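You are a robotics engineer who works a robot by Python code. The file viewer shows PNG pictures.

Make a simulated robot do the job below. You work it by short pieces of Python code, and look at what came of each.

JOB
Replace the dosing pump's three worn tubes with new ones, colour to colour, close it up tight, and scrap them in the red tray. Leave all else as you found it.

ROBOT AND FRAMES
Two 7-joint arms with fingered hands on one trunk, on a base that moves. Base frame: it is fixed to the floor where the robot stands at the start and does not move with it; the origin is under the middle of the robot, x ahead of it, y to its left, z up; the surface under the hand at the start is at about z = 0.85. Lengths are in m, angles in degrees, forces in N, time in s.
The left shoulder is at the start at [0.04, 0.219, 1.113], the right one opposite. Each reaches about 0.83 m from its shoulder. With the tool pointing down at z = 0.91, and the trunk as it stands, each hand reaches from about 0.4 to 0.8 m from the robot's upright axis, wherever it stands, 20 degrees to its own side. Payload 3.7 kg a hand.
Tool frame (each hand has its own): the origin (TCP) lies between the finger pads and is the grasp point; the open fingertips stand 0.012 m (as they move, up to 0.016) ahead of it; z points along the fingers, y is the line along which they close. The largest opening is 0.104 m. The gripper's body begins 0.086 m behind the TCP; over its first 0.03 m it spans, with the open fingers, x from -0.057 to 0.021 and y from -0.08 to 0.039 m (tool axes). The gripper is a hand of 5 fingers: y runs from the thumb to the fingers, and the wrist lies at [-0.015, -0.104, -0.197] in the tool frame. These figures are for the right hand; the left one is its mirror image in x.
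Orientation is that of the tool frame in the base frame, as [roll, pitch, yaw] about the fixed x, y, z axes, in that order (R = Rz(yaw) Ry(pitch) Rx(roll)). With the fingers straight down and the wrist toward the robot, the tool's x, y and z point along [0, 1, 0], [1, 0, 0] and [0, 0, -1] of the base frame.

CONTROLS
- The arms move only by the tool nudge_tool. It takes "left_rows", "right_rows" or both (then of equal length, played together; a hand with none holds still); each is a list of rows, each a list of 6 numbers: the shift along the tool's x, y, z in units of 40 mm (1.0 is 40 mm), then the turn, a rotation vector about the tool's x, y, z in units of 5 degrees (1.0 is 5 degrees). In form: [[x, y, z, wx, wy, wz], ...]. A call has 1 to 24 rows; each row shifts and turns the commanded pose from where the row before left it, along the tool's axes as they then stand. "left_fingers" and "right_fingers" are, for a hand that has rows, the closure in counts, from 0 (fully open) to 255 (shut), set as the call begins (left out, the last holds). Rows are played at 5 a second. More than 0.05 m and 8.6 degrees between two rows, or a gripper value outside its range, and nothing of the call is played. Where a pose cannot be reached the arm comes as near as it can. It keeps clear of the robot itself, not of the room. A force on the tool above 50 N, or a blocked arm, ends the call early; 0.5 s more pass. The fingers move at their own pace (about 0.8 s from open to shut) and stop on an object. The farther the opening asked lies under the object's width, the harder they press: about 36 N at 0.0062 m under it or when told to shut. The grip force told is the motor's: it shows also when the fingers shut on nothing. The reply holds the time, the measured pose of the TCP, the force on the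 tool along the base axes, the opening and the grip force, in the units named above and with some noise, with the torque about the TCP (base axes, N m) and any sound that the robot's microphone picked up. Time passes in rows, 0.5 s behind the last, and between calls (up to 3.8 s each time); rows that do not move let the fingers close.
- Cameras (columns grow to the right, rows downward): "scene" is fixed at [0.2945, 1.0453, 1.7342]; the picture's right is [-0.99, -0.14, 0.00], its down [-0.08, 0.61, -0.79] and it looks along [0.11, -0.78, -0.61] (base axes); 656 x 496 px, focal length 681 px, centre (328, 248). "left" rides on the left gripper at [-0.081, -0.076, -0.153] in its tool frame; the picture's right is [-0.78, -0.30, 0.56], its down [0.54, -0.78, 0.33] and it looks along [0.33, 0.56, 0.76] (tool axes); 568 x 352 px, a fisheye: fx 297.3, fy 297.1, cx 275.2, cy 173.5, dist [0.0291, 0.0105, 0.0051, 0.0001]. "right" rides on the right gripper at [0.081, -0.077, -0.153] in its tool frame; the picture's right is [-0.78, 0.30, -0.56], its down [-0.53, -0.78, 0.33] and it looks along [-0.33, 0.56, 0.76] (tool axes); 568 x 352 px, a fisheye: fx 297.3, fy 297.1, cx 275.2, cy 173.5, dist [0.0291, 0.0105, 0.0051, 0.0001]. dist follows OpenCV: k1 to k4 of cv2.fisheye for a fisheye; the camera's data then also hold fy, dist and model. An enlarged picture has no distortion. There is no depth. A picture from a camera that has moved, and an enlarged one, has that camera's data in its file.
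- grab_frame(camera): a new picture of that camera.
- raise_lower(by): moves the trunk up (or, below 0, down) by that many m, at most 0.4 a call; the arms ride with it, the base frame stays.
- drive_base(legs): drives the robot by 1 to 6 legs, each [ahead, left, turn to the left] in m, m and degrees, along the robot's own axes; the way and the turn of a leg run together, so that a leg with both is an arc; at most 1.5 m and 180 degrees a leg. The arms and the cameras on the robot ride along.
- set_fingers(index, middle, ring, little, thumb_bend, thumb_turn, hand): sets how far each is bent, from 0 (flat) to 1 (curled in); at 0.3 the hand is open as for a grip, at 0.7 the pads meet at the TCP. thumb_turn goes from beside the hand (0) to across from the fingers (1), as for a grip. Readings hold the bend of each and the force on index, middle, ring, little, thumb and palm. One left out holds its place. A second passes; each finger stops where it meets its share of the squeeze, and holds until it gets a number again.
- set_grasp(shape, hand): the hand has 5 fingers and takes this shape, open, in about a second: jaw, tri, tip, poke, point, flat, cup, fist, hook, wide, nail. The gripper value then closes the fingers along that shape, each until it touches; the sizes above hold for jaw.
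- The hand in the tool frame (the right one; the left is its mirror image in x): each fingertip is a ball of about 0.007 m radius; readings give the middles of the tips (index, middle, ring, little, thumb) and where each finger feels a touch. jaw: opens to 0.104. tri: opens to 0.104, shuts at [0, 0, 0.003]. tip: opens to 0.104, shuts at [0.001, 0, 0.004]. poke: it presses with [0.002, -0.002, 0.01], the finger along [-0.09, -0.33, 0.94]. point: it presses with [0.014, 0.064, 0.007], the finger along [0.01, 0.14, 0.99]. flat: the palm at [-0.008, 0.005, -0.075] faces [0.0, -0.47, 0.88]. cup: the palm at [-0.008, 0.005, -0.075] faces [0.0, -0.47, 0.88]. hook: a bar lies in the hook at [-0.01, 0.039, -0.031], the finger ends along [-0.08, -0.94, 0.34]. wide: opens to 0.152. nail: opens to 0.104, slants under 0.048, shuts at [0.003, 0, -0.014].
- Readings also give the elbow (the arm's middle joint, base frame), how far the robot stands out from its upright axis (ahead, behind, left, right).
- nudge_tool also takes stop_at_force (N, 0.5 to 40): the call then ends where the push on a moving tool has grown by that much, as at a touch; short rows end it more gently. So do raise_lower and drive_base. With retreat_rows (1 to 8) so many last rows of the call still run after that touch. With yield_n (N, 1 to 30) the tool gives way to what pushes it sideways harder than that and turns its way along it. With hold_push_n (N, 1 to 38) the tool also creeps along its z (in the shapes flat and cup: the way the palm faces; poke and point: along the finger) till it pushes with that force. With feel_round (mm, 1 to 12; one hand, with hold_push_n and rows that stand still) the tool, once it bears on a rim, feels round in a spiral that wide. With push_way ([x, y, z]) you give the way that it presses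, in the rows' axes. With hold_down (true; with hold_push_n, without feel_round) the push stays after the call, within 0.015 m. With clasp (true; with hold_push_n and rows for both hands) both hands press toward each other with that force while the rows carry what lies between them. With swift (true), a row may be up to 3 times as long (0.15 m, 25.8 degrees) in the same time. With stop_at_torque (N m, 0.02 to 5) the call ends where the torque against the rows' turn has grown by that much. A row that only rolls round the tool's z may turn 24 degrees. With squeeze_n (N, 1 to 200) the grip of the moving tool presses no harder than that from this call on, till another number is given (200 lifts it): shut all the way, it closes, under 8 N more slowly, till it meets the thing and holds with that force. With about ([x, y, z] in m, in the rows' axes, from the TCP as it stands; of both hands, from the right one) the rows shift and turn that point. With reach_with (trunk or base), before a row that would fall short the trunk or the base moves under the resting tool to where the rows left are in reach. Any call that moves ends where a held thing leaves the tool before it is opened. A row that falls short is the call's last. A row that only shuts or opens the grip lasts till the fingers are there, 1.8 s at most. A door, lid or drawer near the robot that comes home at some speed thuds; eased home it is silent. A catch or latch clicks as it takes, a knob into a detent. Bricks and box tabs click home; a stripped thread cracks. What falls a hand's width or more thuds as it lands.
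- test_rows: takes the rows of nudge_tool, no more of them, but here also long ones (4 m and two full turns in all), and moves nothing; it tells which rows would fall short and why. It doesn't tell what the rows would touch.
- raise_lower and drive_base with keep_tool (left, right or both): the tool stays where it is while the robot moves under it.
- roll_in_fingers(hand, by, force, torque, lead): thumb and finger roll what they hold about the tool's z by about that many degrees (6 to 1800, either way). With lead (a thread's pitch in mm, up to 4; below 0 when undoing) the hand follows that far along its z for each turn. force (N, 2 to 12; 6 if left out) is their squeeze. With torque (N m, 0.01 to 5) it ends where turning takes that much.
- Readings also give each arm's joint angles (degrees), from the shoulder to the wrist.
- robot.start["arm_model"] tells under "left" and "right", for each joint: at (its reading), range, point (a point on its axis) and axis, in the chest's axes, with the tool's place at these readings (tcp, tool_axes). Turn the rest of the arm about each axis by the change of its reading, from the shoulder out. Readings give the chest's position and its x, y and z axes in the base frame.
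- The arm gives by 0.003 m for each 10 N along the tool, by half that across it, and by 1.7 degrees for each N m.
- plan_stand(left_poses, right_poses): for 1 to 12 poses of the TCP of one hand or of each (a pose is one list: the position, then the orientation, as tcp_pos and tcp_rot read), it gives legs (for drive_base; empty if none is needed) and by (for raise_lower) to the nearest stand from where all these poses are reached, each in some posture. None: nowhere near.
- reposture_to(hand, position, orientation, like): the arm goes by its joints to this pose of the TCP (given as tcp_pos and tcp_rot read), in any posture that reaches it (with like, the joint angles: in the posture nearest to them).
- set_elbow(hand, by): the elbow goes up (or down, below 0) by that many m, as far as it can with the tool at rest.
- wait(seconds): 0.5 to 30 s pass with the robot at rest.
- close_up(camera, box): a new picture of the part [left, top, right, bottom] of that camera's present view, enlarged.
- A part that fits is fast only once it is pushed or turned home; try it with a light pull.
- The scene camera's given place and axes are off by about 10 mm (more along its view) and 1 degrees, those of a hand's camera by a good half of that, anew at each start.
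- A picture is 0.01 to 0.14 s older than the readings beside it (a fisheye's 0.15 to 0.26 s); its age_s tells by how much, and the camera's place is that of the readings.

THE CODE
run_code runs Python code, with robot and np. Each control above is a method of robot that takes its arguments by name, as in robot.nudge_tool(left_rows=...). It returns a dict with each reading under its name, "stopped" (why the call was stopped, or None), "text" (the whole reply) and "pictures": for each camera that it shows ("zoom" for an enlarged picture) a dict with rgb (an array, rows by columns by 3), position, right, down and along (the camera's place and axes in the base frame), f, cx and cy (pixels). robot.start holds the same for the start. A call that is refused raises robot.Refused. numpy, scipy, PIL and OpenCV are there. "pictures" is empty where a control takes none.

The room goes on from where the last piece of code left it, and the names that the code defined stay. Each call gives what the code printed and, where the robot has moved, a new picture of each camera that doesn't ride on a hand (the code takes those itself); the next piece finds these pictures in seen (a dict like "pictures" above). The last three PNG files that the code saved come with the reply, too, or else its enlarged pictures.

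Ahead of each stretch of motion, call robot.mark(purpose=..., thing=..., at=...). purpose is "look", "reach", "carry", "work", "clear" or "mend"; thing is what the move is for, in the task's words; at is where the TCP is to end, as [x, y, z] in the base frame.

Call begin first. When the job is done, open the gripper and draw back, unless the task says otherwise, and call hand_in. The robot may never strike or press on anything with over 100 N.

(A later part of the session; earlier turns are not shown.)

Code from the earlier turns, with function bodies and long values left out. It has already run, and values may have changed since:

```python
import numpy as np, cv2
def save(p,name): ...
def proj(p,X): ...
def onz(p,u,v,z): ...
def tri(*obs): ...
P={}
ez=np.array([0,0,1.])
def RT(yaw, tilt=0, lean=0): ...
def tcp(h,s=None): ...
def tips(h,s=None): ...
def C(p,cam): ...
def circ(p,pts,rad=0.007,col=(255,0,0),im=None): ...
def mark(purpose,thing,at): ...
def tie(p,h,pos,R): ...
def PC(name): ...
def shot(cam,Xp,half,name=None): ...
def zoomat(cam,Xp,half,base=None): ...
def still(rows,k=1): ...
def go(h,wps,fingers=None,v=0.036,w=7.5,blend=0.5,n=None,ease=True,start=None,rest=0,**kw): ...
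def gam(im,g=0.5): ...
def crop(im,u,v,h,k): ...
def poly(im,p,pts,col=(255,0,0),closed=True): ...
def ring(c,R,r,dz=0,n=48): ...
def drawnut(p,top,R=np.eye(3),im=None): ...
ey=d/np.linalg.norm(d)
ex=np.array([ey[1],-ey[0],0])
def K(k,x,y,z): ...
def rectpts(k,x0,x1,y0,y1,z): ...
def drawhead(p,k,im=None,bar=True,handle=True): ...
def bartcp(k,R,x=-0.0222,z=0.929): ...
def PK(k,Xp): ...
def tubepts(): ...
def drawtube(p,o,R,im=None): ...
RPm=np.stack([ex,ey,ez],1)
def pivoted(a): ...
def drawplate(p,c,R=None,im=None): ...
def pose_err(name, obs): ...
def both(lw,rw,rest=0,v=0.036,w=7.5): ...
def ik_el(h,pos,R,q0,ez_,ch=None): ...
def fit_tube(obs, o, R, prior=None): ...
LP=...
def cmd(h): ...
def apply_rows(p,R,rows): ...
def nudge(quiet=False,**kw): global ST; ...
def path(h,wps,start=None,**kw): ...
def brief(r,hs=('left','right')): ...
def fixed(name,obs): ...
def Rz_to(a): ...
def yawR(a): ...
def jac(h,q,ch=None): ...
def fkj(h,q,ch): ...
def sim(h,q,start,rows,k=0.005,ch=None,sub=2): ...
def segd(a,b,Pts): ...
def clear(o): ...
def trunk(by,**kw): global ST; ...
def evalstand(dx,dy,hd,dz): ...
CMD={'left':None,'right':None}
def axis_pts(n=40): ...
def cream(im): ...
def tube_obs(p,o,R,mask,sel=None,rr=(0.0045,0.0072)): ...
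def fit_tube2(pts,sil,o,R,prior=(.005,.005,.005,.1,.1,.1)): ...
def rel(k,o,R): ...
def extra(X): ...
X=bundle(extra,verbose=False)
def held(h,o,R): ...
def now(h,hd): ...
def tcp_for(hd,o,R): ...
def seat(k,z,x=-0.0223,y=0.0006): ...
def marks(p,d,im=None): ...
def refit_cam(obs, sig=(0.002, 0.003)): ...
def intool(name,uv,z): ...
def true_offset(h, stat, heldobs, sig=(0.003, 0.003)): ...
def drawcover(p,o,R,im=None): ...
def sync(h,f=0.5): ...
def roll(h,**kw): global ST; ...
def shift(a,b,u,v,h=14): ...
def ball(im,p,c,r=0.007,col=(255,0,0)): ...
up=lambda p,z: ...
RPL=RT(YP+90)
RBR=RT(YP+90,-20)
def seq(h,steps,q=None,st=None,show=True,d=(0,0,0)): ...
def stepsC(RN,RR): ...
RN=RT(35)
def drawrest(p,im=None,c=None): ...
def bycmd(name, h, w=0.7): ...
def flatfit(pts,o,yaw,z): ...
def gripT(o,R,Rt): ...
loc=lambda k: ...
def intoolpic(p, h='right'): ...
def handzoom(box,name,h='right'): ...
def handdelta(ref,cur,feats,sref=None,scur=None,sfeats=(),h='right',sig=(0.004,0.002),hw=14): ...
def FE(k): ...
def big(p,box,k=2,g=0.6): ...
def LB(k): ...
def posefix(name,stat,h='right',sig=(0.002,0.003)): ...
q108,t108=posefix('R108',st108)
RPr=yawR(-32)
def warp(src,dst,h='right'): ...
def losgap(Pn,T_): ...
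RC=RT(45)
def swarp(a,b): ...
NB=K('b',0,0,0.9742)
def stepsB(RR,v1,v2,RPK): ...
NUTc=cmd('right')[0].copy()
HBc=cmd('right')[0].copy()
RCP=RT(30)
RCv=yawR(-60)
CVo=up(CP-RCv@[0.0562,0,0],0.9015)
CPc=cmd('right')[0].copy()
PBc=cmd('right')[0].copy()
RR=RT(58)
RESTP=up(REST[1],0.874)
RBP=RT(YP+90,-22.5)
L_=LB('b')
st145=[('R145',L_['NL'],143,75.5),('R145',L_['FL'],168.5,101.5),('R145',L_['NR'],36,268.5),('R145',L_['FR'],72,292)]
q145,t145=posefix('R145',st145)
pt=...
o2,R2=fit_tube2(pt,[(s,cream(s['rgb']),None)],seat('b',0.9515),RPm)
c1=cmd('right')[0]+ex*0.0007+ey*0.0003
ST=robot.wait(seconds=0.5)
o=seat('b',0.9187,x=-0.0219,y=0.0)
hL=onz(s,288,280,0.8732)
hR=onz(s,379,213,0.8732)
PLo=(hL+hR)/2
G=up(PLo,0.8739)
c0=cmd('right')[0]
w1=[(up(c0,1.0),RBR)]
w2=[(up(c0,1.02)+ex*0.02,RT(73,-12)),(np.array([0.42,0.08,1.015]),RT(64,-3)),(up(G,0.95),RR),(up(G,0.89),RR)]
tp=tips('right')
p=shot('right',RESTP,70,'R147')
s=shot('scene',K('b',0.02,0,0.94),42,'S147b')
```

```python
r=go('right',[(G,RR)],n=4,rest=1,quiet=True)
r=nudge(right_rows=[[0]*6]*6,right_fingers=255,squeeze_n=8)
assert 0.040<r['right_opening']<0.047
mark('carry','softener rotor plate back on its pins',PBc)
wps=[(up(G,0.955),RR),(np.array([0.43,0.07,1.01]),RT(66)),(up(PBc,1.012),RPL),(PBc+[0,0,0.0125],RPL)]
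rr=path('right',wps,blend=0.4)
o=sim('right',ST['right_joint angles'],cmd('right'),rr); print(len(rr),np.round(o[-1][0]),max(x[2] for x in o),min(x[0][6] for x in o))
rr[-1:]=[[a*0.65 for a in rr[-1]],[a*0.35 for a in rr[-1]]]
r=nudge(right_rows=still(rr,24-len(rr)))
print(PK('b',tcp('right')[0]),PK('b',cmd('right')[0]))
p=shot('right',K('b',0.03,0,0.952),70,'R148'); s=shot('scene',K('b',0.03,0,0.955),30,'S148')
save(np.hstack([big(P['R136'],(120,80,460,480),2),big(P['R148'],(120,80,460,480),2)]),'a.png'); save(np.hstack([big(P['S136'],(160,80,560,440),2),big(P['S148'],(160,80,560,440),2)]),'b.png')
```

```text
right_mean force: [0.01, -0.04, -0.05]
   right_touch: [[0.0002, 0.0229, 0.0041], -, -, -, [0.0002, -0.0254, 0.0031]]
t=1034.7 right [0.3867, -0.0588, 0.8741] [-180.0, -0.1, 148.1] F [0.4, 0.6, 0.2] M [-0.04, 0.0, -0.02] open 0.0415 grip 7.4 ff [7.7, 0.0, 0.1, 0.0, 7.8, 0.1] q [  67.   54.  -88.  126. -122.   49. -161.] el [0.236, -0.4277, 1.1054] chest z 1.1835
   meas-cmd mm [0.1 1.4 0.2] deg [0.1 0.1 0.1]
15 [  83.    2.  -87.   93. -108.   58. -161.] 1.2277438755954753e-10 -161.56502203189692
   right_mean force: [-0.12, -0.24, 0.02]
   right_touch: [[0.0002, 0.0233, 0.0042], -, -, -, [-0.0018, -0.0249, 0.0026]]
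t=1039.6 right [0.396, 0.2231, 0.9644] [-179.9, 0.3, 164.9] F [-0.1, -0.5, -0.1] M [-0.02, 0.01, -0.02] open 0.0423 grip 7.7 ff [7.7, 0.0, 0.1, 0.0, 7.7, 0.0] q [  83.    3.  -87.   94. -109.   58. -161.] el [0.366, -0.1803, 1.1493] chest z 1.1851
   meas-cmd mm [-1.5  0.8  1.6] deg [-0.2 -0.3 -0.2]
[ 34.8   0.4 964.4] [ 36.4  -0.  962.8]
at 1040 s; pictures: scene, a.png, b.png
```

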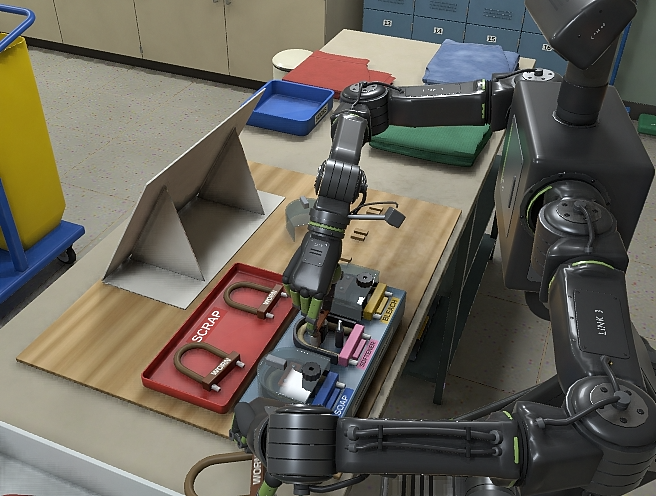

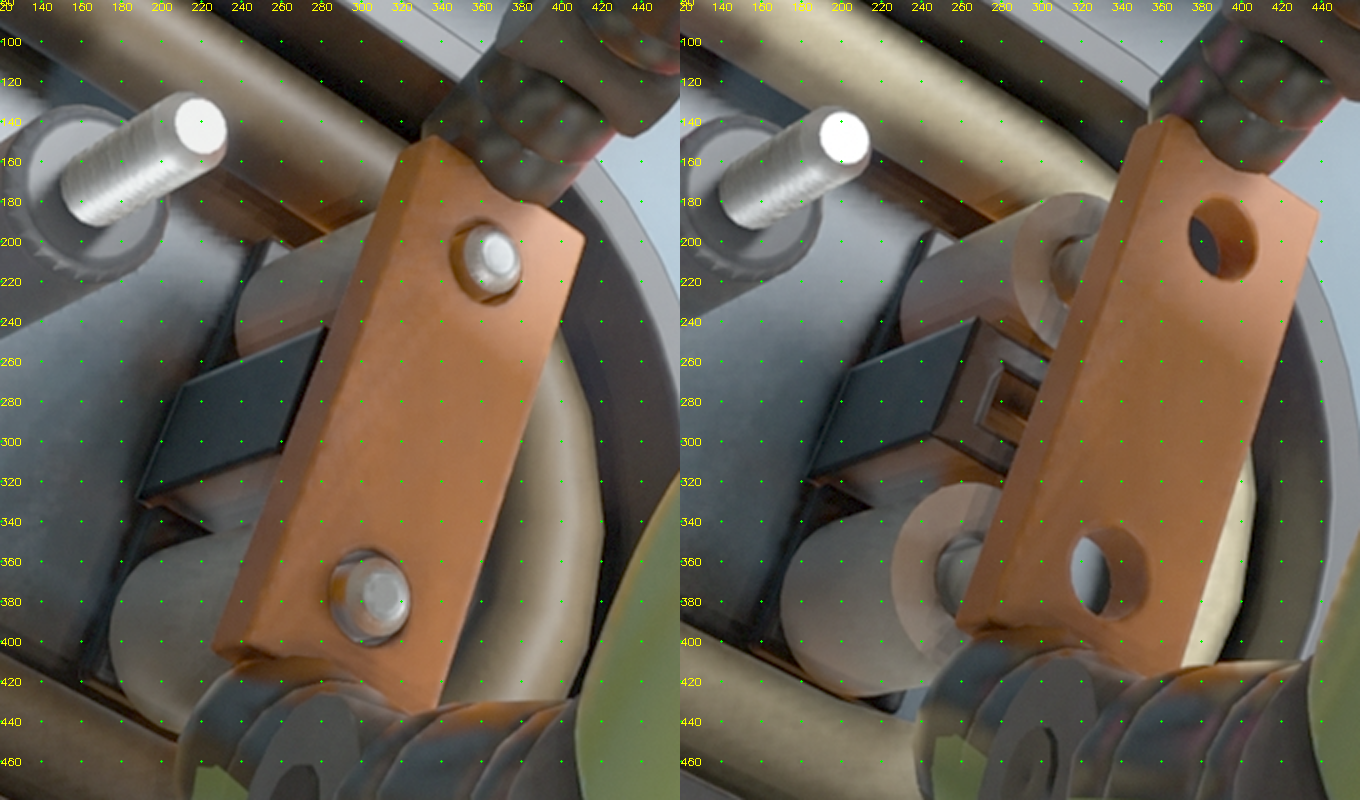

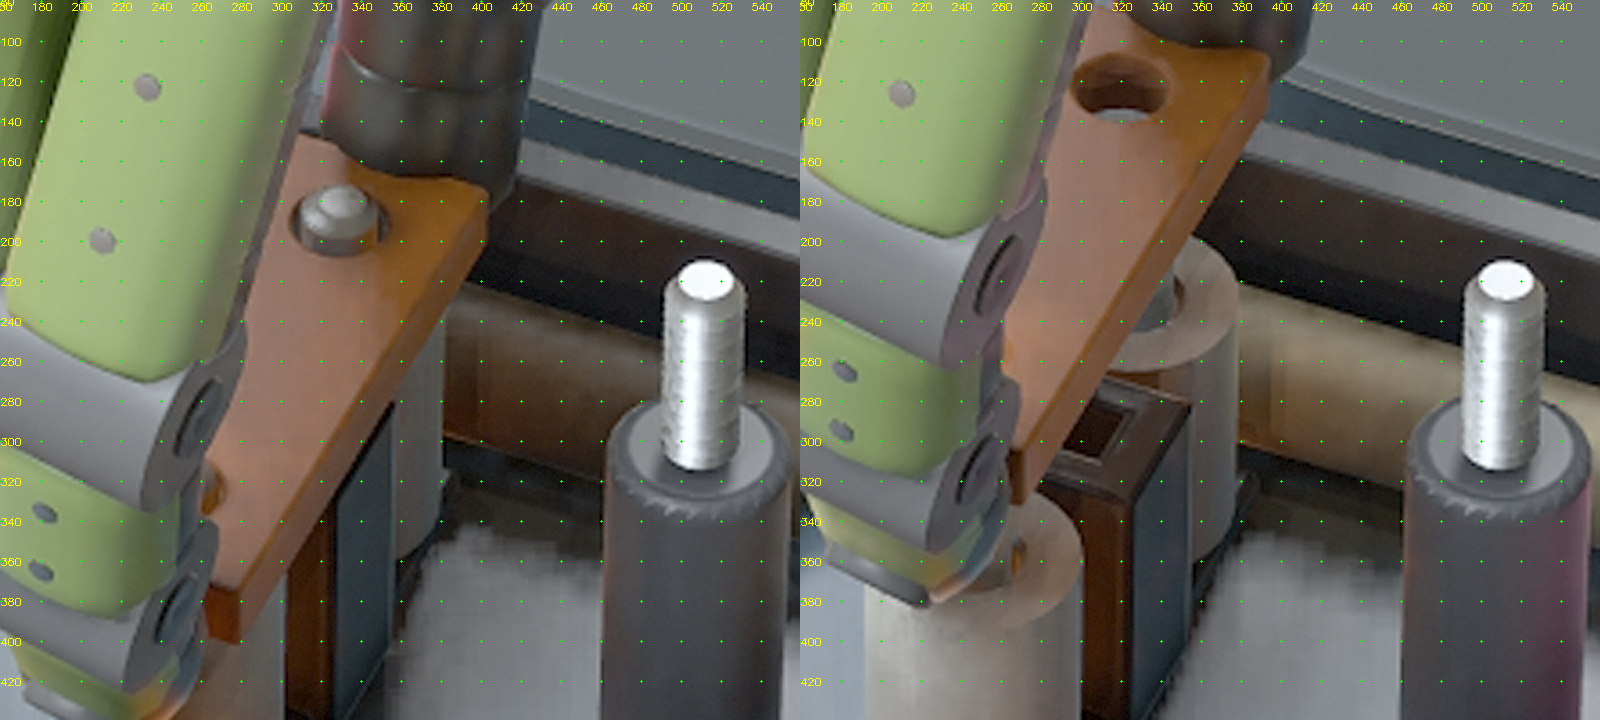

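```python
s0=PC('S136'); s=PC('S148')
hr0=onz(s0,329,191,0.9496); print('seated right hole (scene)',PK('b',hr0))
q136,t136=posefix('R136',[('R136',K('b',0.0002,0.0003,0.973),219.5,142),('R136',hr0,304,377.5)],sig=(0.002,0.001))
rc=onz(q136,188,329,0.924); stud=onz(q136,219.5,142,0.973); rt=onz(q136,282,243.5,0.9435)
q148,t148=posefix('R148',[('R148',stud,201,147.5),('R148',rc,183,319.5)],sig=(0.002,0.001))
h,e=tri((q148,334.5,365),(s,320,122.5)); print(PK('b',h),e)
print('seated',PK('b',onz(q136,362,210,0.9496)),PK('b',onz(q136,304,377.5,0.9496)),'pins',PK('b',onz(q136,367.5,208,0.9525)),PK('b',onz(q136,310,377,0.9525)))
for z in (0.962,0.963,0.964): print(z,PK('b',onz(q148,391,198,z)),PK('b',onz(q148,334.5,365,z)),PK('b',onz(s,320,122.5,z)))
s1=PC('S147b'); print('pins now',PK('b',onz(s1,289,134.5,0.9525)),PK('b',onz(s1,230,231,0.9525)),shift(P['S140b'],P['S147b'],289,142,12),shift(P['S140b'],P['S147b'],230,238,12))
```

```text
seated right hole (scene) [ 36.7 -17.3 949.6]
R136 true-read [-2.4 -3.   8.5] [-0.02  0.07 -0.08] res [ 4.8 -3.1 -5.4  3.4] true TCP [ 33.8 111.1 958.3]
R148 true-read [-0.6 -2.6  4.8] [-0.03  0.03 -0.02] res [ 1.9 -1.1 -2.3  1.4] true TCP [ 35.1 111.9 969.2]
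[ 38.3 -17.1 963.4] [3.978727821989467e-05, 3.978727821997503e-05]
seated [ 37.7  16.5 949.6] [ 37.4 -16.4 949.6] pins [ 37.1  15.7 952.5] [ 36.9 -16.9 952.5]
0.962 [ 39.4  16.  962. ] [ 39.1 -16.6 962. ] [ 38.8 -18.5 962. ]
0.963 [ 38.8  15.4 963. ] [ 38.5 -16.9 963. ] [ 38.4 -17.5 963. ]
0.964 [ 38.3  14.8 964. ] [ 38.  -17.3 964. ] [ 38.  -16.5 964. ]
pins now [ 36.3 -16.1 952.5] [ 36.3  15.5 952.5] (array([-0.3632,  0.2824], dtype=float32), 0.98) (array([-0.6858,  0.168 ], dtype=float32), 0.99)
at 1040 s; pictures: none, as the robot has not moved
```

```python
pR=K('b',0.0363,-0.0161,0.9525); pL=K('b',0.0363,0.0155,0.9525)
q136,t136=posefix('R136',[('R136',K('b',0.0002,0.0003,0.973),219.5,142),('R136',pR,310,377),('R136',pL,367.5,208)],sig=(0.0012,0.001))
rc=onz(q136,188,329,0.924); stud=onz(q136,219.5,142,0.973)
q148,t148=posefix('R148',[('R148',stud,201,147.5),('R148',rc,183,319.5)],sig=(0.0012,0.001))
print(PK('b',t136),PK('b',t148))
h,e=tri((q148,334.5,365),(s,320,122.5)); print(PK('b',h),e)
print('seated',PK('b',onz(q136,362,210,0.9496)),PK('b',onz(q136,304,377.5,0.9496)),'pins',PK('b',onz(q136,367.5,208,0.9525)),PK('b',onz(q136,310,377,0.9525)))
for z in (0.962,0.963,0.964,0.965): print(z,PK('b',onz(q148,391,198,z)),PK('b',onz(q148,334.5,365,z)),PK('b',onz(s,320,122.5,z)))
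print(PK('b',onz(s0,332,181,0.9525)))
p=shot('right',K('b',0.03,0,0.952),70,'R148b'); w=dict(P['R148b']); w['rgb']=warp(P['R148'],P['R148b']); print(shift(w,P['R148b'],201,147,14))
```

```text
R136 true-read [-0.3  0.1  3.4] [-0.03  0.03 -0.05] res [ 2.1 -3.2 -0.9  2.2 -1.5  1.3] true TCP [ 36.  114.3 953.2]
R148 true-read [ 1.  -0.2  1. ] [-0.01  0.03 -0.01] res [ 1.6 -0.3 -1.8  0.4] true TCP [ 36.6 114.3 965.4]
[ 35.1   0.2 953.2] [ 35.8   0.1 965.4]
[ 37.8 -16.4 964. ] [0.00021114241074632724, 0.00021114241074630504]
seated [ 37.1  16.7 949.6] [ 36.9 -15.1 949.6] pins [ 36.5  15.9 952.5] [ 36.3 -15.7 952.5]
0.962 [ 38.9  16.1 962. ] [ 38.6 -15.6 962. ] [ 38.8 -18.5 962. ]
0.963 [ 38.3  15.5 963. ] [ 38.1 -16.  963. ] [ 38.4 -17.5 963. ]
0.964 [ 37.8  14.9 964. ] [ 37.5 -16.4 964. ] [ 38.  -16.5 964. ]
0.965 [ 37.3  14.4 965. ] [ 37.  -16.8 965. ] [ 37.6 -15.5 965. ]
[ 35.9 -16.7 952.5]
(array([-0.0137, -0.0505], dtype=float32), 1.0)
at 1040 s; pictures: 920_zoom.png
```

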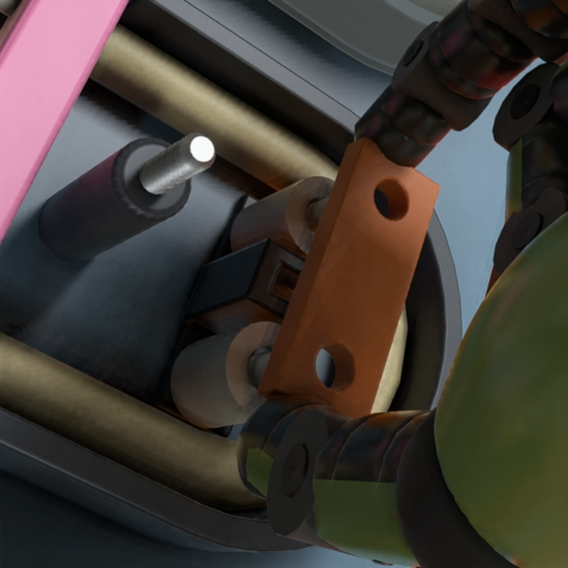

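```python
c1=cmd('right')[0]-ex*0.0014+ey*0.0005
go('right',[(c1-ez*0.002,RPL)],n=2,ease=False,quiet=True)
r=go('right',[(c1-ez*0.018,RPL)],n=8,ease=False,stop_at_force=2.0)
ST=robot.wait(seconds=0.5); brief(ST,['right']); print(RPm.T@np.array(ST['right_mean force']))
p=shot('right',K('b',0.03,0,0.947),70,'R149'); s=shot('scene',K('b',0.03,0,0.955),30,'S149')
save(np.hstack([gam(warp(P['R136'],P['R149']),0.7),gam(p['rgb'],0.7)]),'a.png'); save(np.hstack([P['S136']['rgb'],s['rgb']]),'b.png')
```

```text
STOPPED: stopped in row 8 (right hand): the force on the tool changed by as much as was asked; the commanded pose now lies on the row's line, as far along as the tool got
   right_touch: [[-0.0002, 0.0233, 0.0044], -, -, -, [-0.0003, -0.0251, 0.0027]]
t=1042.4 right [0.3963, 0.2243, 0.9492] [-180.0, 0.3, 164.9] F [-0.2, -0.2, 0.8] M [-0.01, -0.01, 0.01] open 0.0422 grip 8.3 ff [7.9, 0.1, 0.1, 0.0, 7.6, 0.1] q [  82.    2.  -88.   94. -110.   57. -161.] el [0.3646, -0.1777, 1.1418] chest z 1.1851
   right_mean force: [0.07, 0.4, 1.51]
   right_touch: [[0.0, 0.0229, 0.0042], -, -, -, [-0.0009, -0.0247, 0.0027]]
t=1042.9 right [0.3964, 0.2243, 0.9492] [-179.9, 0.3, 164.9] F [0.4, 1.1, 1.1] M [0.0, 0.07, -0.02] open 0.0422 grip 7.7 ff [8.0, 0.0, 0.0, 0.1, 7.6, 0.0] q [  82.    2.  -88.   94. -110.   57. -161.] el [0.3646, -0.1777, 1.1418] chest z 1.1851
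[-0.0353  0.4045  1.51  ]
at 1043 s; pictures: scene, a.png, b.png
```

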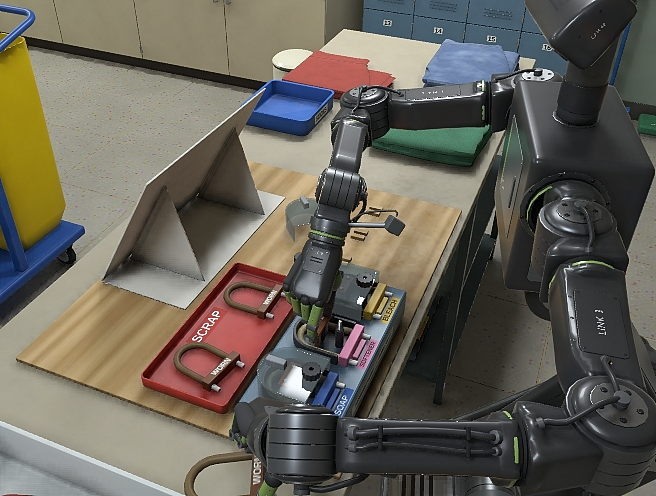

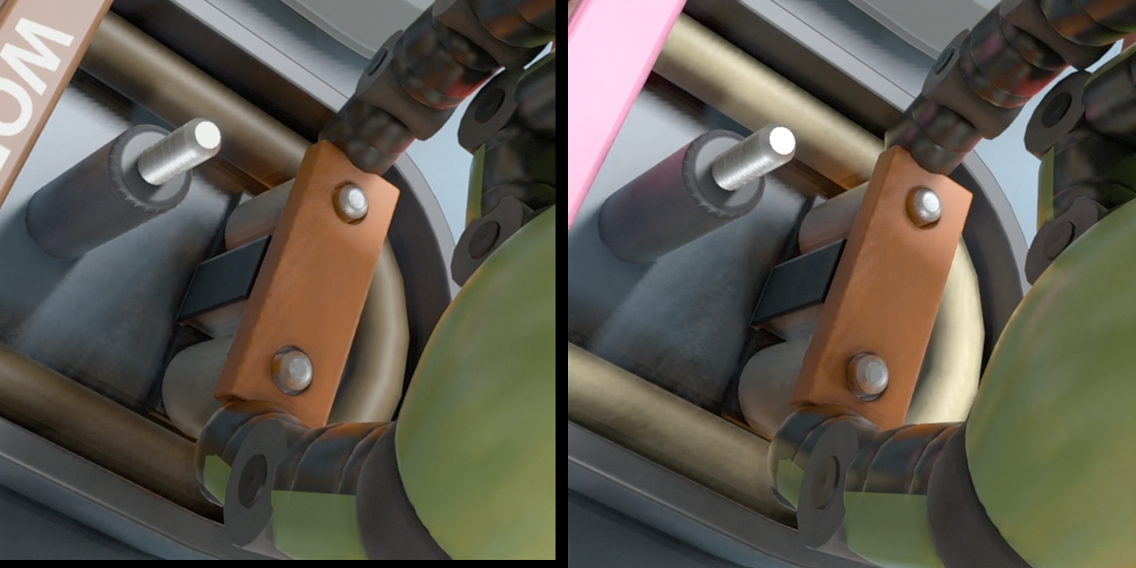

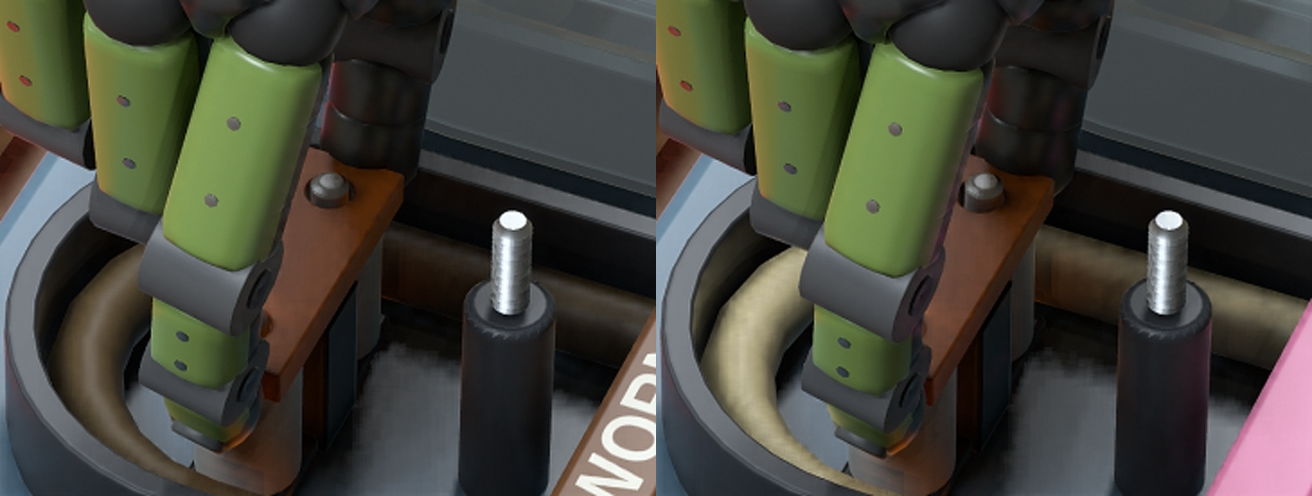

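```python
assert tcp('right')[0][2]<0.952
CMD['right']=(np.r_[0.6*c1[:2]+0.4*tcp('right')[0][:2],0.9487],RPL); c0=cmd('right')[0]
stepsF=[('up',[(up(c0,1.0),RPL)]),('cover',[(np.array([0.455,0.03,1.02]),RT(55)),(up(CPc,0.97),RCP),(CPc,RCP)]),
 ('cover on',[(up(CPc,0.985),RCP),(np.array([0.47,0.03,1.05]),RT(55)),(up(HBc,1.052),RPL),(HBc,RPL)]),
 ('nut',[(up(HBc,1.02),RPL),(np.array([0.45,0.09,1.02]),RT(55)),(up(NUTc,0.95),RN),(NUTc,RN)]),
 ('stud',[(up(NUTc,0.95),RN),(np.array([0.43,0.10,1.02]),RT(40)),(up(NB,1.02),RC),(NB,RC)])]
seq('right',stepsF,d=np.zeros(3))
s=shot('scene',[0.47,-0.17,0.89],50,'S150'); save(drawcover(s,CVo,RCv),'b.png')
print([shift(P['S134'],P['S150'],u,v,14) for u,v in ((298,185),(342,264),(220,410),(486,355))])
```

```text
up         n= 4 q [  87.    2.  -84.   93. -104.   61. -162.] err 0.0 margin 10 clear 0.138 elbow [ 0.37 -0.17  1.17]
cover      n=16 q [  74.   67.  -85.  114. -114.   49. -157.] err 0.0 margin 11 clear 0.183 elbow [ 0.19 -0.47  1.15]
cover on   n=19 q [  84.    4.  -87.   93. -105.   58. -164.] err 0.0 margin 8 clear 0.154 elbow [ 0.37 -0.18  1.16]
nut        n=14 q [  73.   46.  -92.  118. -134.   56. -132.] err 0.0 margin 8 clear 0.168 elbow [ 0.28 -0.39  1.11]
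stud       n=15 q [  88.   -4.  -91.  107. -126.   76. -110.] err 0.0 margin 19 clear 0.157 elbow [ 0.37 -0.14  1.17]
[(array([-0.003 , -0.0479], dtype=float32), 0.97), (array([ 1.427 , 10.2148], dtype=float32), 0.31), (array([-0.224,  0.428], dtype=float32), 0.88), (array([-14,  14]), 0.22)]
at 1043 s; pictures: b.png
```

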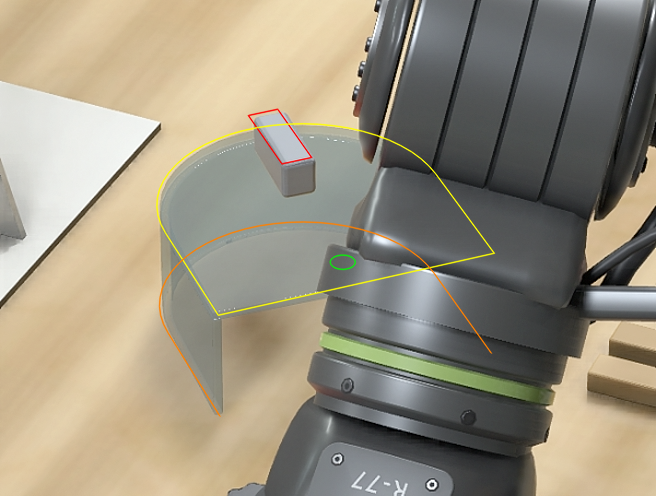

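```python
mark('clear','softener rotor plate',up(c0,1.005))
r=nudge(right_rows=[[0]*6]*2+path('right',[(up(c0,1.005),RPL)],n=4),right_fingers=116,quiet=True)
mark('reach','softener cover on the board',CPc)
ST=robot.set_grasp(shape='tri',hand='right')
rr=path('right',[(np.array([0.455,0.03,1.02]),RT(55)),(up(CPc,0.965),RCP),(up(CPc,0.919),RCP)],blend=0.45)
rr[-1:]=[[a*0.65 for a in rr[-1]],[a*0.35 for a in rr[-1]]]
r=nudge(right_rows=still(rr,5),right_fingers=160)
p=shot('right',CVo+RCv@[0.022,0,0],100,'R151'); s=shot('scene',[0.47,-0.17,0.89],50,'S151')
w=dict(P['R151']); w['rgb']=warp(P['R134'],P['R151'])
save(np.hstack([gam(w['rgb'],0.8),gam(p['rgb'],0.8)]),'a.png'); save(np.hstack([P['S134']['rgb'],s['rgb']]),'b.png')
s=shot('scene',K('b',0.02,0,0.94),42,'S151b'); save(np.hstack([P['S134b']['rgb'],s['rgb']]),'c.png')
```

```text
right_mean force: [0.14, 0.31, 0.21]
t=1050.5 right [0.4904, -0.1954, 0.9225] [-180.0, 0.1, 120.1] F [0.1, 0.5, 0.0] M [-0.02, 0.04, -0.01] open 0.0391 grip 0.1 ff [0.0, 0.0, 0.0, 0.0, 0.1, 0.1] q [  73.   66.  -82.  113. -113.   51. -157.] el [0.1935, -0.4632, 1.1463] chest z 1.1857
   meas-cmd mm [0.4 0.3 3.5] deg [-0.1 -0.1  0.1]
at 1051 s; pictures: scene, a.png, b.png, c.png
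```

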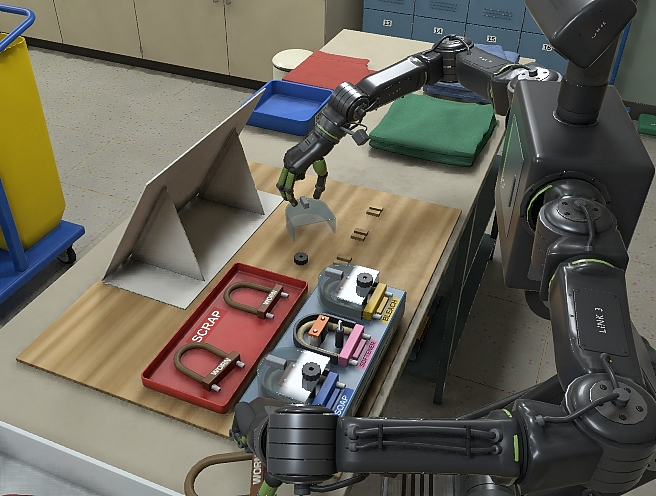

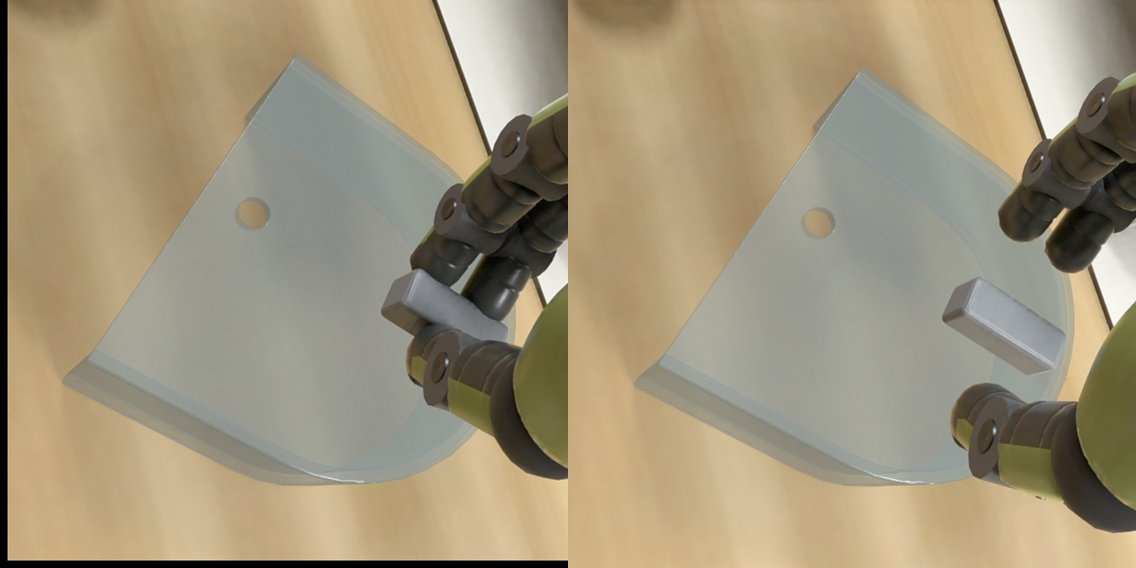

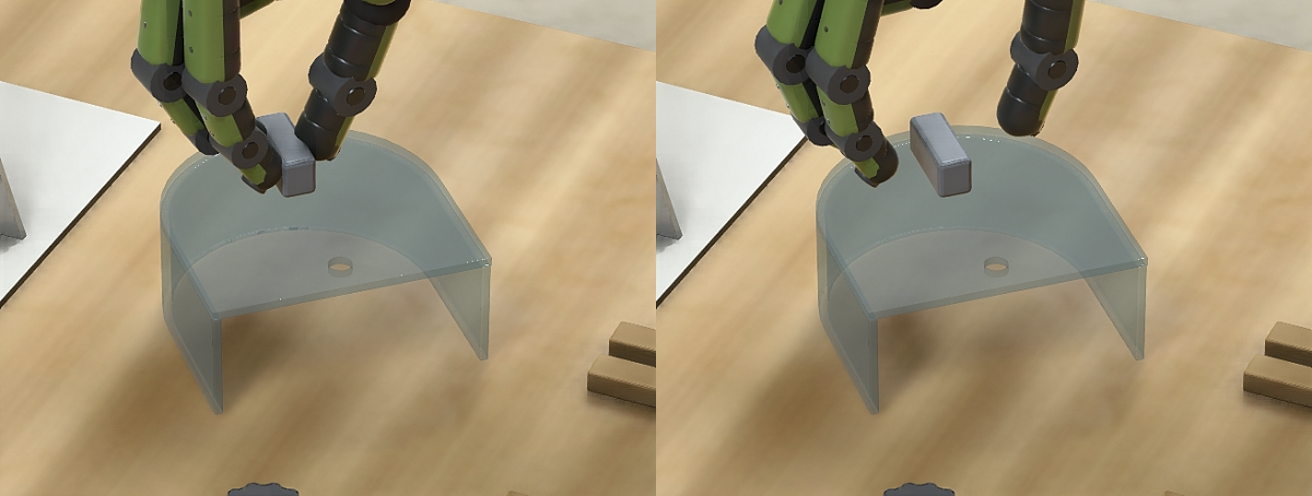

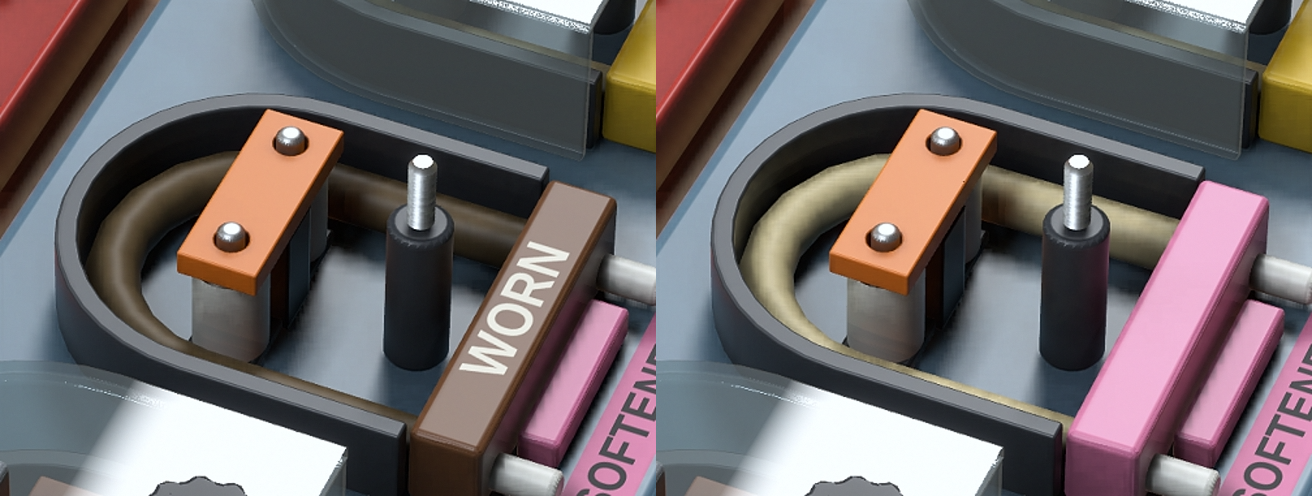

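```python
qa=C(tie(P['R151'],'right',*P['R134']['tcp']),'right'); p134=P['R134']['tcp'][0]; zt=p134[2]-0.0128
st=[('R151',onz(qa,u,v,z),u2,v2) for (u,v,z,u2,v2) in ((252,213,zt,250.5,222.5),(296,55,zt,294,68),(63,381,zt-0.04,66.5,383),(381,312,zt,375,317))]
q,t=posefix('R151',st,sig=(0.004,0.001)); d=p134-t; print(d)
c0=cmd('right')[0]; G=c0+d*[0.8,0.8,1]+ez*0.0003
assert abs(d[2]+0.007)<0.003 and np.linalg.norm(d[:2])<0.003
go('right',[(G,RCP)],n=3,quiet=True)
r=nudge(right_rows=[[0]*6]*6,right_fingers=255,squeeze_n=14)
assert 0.004<r['right_opening']<0.012
mark('carry','softener cover back on',HBc)
rr=path('right',[(up(G,0.985),RCP),(np.array([0.47,0.03,1.052]),RT(55)),(up(HBc,1.054),RPL),(HBc+[0,0,0.024],RPL)],blend=0.35)
rr[-1:]=[[a*0.65 for a in rr[-1]],[a*0.35 for a in rr[-1]]]; print(len(rr))
r=nudge(right_rows=rr,quiet=True); assert not r['stopped']
ST=robot.wait(seconds=1.5); brief(ST,['right']); print(PK('b',tcp('right')[0]),PK('b',cmd('right')[0]))
p=shot('right',K('b',0.01,0,0.97),95,'R152'); s=shot('scene',K('b',0.02,0,0.96),42,'S152')
save(big(P['R152'],(0,20,520,480),2),'a.png'); save(drawcover(s,K('b',0.0003,0,0.959+0.024),RPm),'b.png')
```

```text
R151 true-read [-1.7 -0.3 -1.1] [-0. -0.  0.] res [-0.2 -0.7 -0.2 -0.2  0.6  0.3 -0.2  0.7] true TCP [ 232.8 -265.9  921.4]
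[ 0.0014 -0.0012 -0.0069]
   right_mean force: [-0.04, 0.08, 0.1]
   right_touch: [[0.0089, 0.0045, 0.0037], [-0.009, 0.0049, 0.0027], -, -, [0.0002, -0.0065, 0.0033]]
t=1054.0 right [0.4899, -0.1952, 0.912] [-180.0, 0.1, 120.1] F [0.4, -1.1, -0.2] M [-0.05, 0.02, 0.03] open 0.0085 grip 13.9 ff [6.8, 5.9, 0.1, 0.0, 12.7, 0.0] q [  72.   66.  -82.  113. -114.   50. -158.] el [0.1952, -0.4674, 1.1432] chest z 1.1857
   meas-cmd mm [-1.3  1.4 -0.4] deg [-0.1 -0.1  0.1]
19
   right_mean force: [-0.22, 0.21, -0.81]
   right_touch: [[0.0089, 0.0055, 0.004], [-0.0072, 0.0051, 0.0031], -, -, [0.0009, -0.0068, 0.0021]]
t=1059.6 right [0.4176, 0.2165, 0.9984] [-180.0, 0.2, 165.1] F [-0.8, -0.4, -0.1] M [0.0, -0.03, 0.01] open 0.0092 grip 14.3 ff [7.1, 5.5, 0.0, 0.0, 12.5, 0.0] q [  86.    3.  -84.   91. -103.   60. -166.] el [0.3677, -0.1825, 1.1642] chest z 1.1851
[ 57.3  -0.4 998.4] [ 57.2  -0.  995.8]
at 1060 s; pictures: scene, a.png, b.png
```

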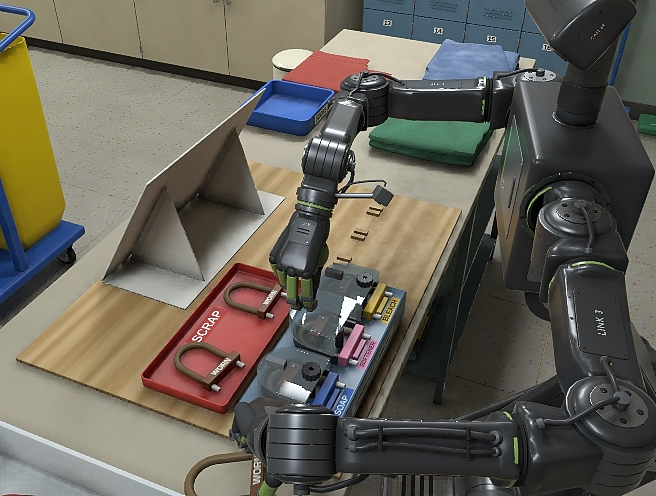

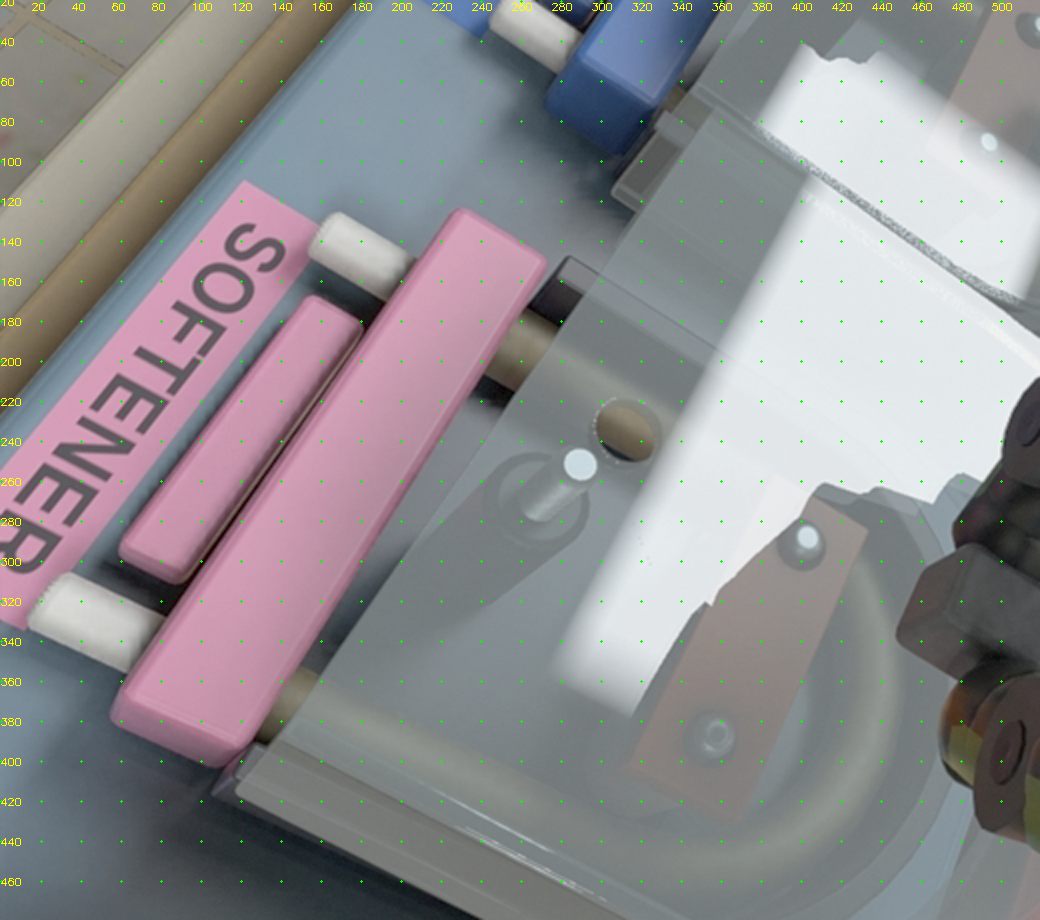

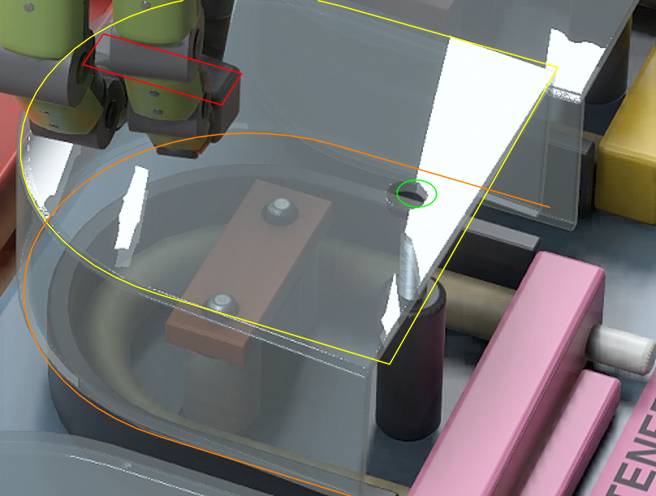

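```python
L_=LB('b'); s=PC('S152')
q152,t152=posefix('R152',[('R152',K('b',0.0002,0.0003,0.973),289.5,251.5),('R152',pL,403,287.5),('R152',pR,357.5,385),('R152',L_['NL'],122,109)],sig=(0.0015,0.002))
save(big(P['S152'],(180,40,600,400),2,g=0.9),'a.png')
for nm,a,b in (('hole',(312.5,234),(406,192)),('handle low corner',(447,336),(238,118)),):
    h,e=tri((q152,*a),(s,*b)); print(nm,PK('b',h),e)
for z in (0.983,0.984,0.985): print(z,'hole',PK('b',onz(q152,312.5,234,z)),PK('b',onz(s,406,192,z)),'handle',PK('b',onz(q152,447,336,z)),'corners',PK('b',onz(q152,356,72,z)),PK('b',onz(q152,136,390,z)),PK('b',onz(q152,117,415,z-0.04)),PK('b',onz(s,378,361,z)),PK('b',onz(s,556,70,z)))
q133,t133=posefix('R133',[('R133',K('b',0.0002,0.0003,0.973),255,211),('R133',pL,368,258),('R133',pR,321,361),('R133',L_['NL'],70,70)],sig=(0.0015,0.002))
print('as found: hole',PK('b',onz(q133,238,229,0.959)),'handle',PK('b',onz(q133,371,326,0.959)),PK('b',onz(q133,48,402,0.919)))
```

```text
R152 true-read [-0.4 -0.5  1.2] [-0.09  0.03 -0.06] res [ 1.7 -3.2 -1.   1.1 -0.6  1.9 -0.3  0.6] true TCP [ 57.8 113.2 999.6]
hole [  1.7   1.5 983.9] [0.0002520581807369705, 0.0002520581807370293]
handle low corner [ 41.9  -4.4 985.1] [0.000367093789756494, 0.0003670937897564475]
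0.983 hole [  1.5   1.9 983. ] [  2.3   0.5 983. ] handle [ 43.1  -3.4 983. ] corners [ -9.3  48.6 983. ] [-13.5 -45.9 983. ] [-11.8 -45.5 943. ] [-10.5  47.6 983. ] [-12.9 -46.5 983. ]
0.984 hole [  1.4   1.4 984. ] [  1.9   1.5 984. ] handle [ 42.7  -3.9 984. ] corners [ -9.4  47.8 984. ] [-13.5 -46.1 984. ] [-11.9 -45.7 944. ] [-10.8  48.6 984. ] [-13.2 -45.4 984. ]
0.985 hole [  1.3   0.9 985. ] [  1.5   2.5 985. ] handle [ 42.3  -4.3 985. ] corners [ -9.5  47.1 985. ] [-13.6 -46.3 985. ] [-11.9 -45.8 945. ] [-11.2  49.5 985. ] [-13.6 -44.3 985. ]
R133 true-read [-1.3 -0.5  2.1] [-0.03  0.04  0.04] res [ 0.3 -0.7 -1.1  0.4  1.2  0.5 -0.6 -0.2] true TCP [ 57.6 112.9 975.2]
as found: hole [  0.9   0.6 959. ] handle [ 42.4  -4.  959. ] [-12.8 -45.9 919. ]
at 1060 s; pictures: a.png
```

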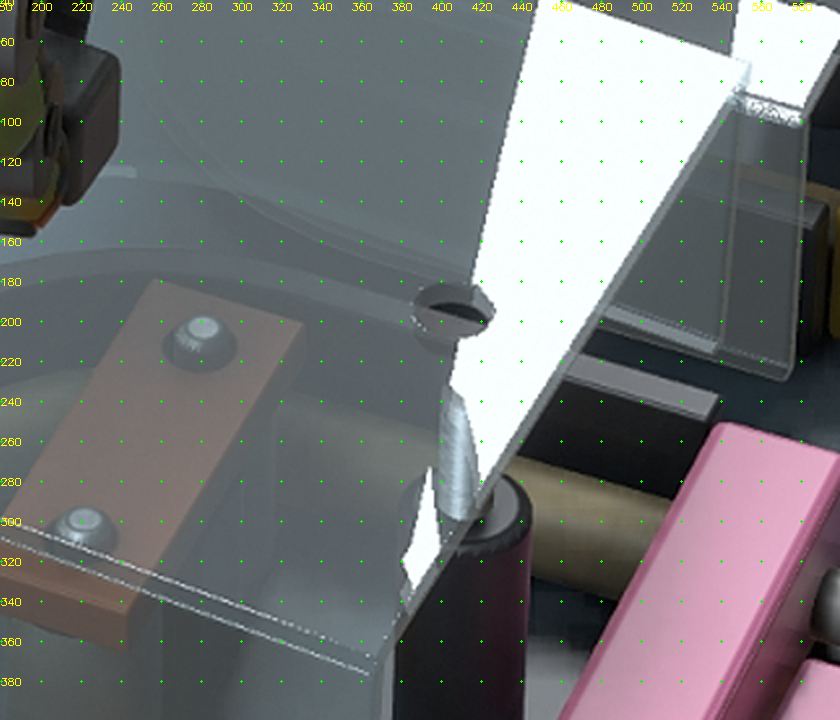

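```python
c0=cmd('right')[0]; hole=K('b',0.0015,0.0013,0.984); dR=yawR(1.2); RP3=dR@RPL
c1=hole+dR@(c0-hole)-ex*0.0012-ey*0.0010
go('right',[(c1-ez*0.002,RP3)],n=2,ease=False,quiet=True)
r=go('right',[(c1-ez*0.029,RP3)],n=10,ease=False,stop_at_force=2.5)
ST=robot.wait(seconds=0.5); brief(ST,['right']); print(RPm.T@np.array(ST['right_mean force']))
p=shot('right',K('b',0.022,0,0.96),100,'R153'); s=shot('scene',K('b',0.025,0,0.96),40,'S153')
save(np.hstack([gam(warp(P['R133'],P['R153']),0.8),gam(p['rgb'],0.8)]),'a.png'); save(np.hstack([P['S133']['rgb'],s['rgb']]),'b.png')
```

```text
STOPPED: stopped in row 10 (right hand): the force on the tool changed by as much as was asked; the commanded pose now lies on the row's line, as far along as the tool got
   right_touch: [[0.0091, 0.0049, 0.0041], [-0.0075, 0.0046, 0.0018], -, -, [0.0015, -0.007, 0.002]]
t=1063.2 right [0.4153, 0.2174, 0.9705] [-179.9, 0.0, 166.1] F [-0.2, -0.2, 1.3] M [0.04, 0.01, 0.01] open 0.0091 grip 14.1 ff [6.9, 5.0, 0.0, 0.1, 12.2, 0.0] q [  83.    3.  -86.   90. -104.   58. -167.] el [0.3684, -0.1816, 1.1523] chest z 1.1851
   right_mean force: [-0.36, -0.2, 1.16]
   right_touch: [[0.0094, 0.005, 0.0038], [-0.0079, 0.0049, 0.0023], -, -, [0.001, -0.0068, 0.0013]]
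t=1063.7 right [0.4153, 0.2174, 0.9705] [-179.9, 0.0, 166.0] F [0.2, 0.6, 1.0] M [0.01, -0.01, 0.03] open 0.0091 grip 13.9 ff [6.9, 5.1, 0.0, 0.0, 12.2, 0.1] q [  83.    3.  -86.   90. -104.   58. -167.] el [0.3684, -0.1816, 1.1523] chest z 1.1851
[-0.2964 -0.2859  1.16  ]
at 1064 s; pictures: scene, a.png, b.png
```

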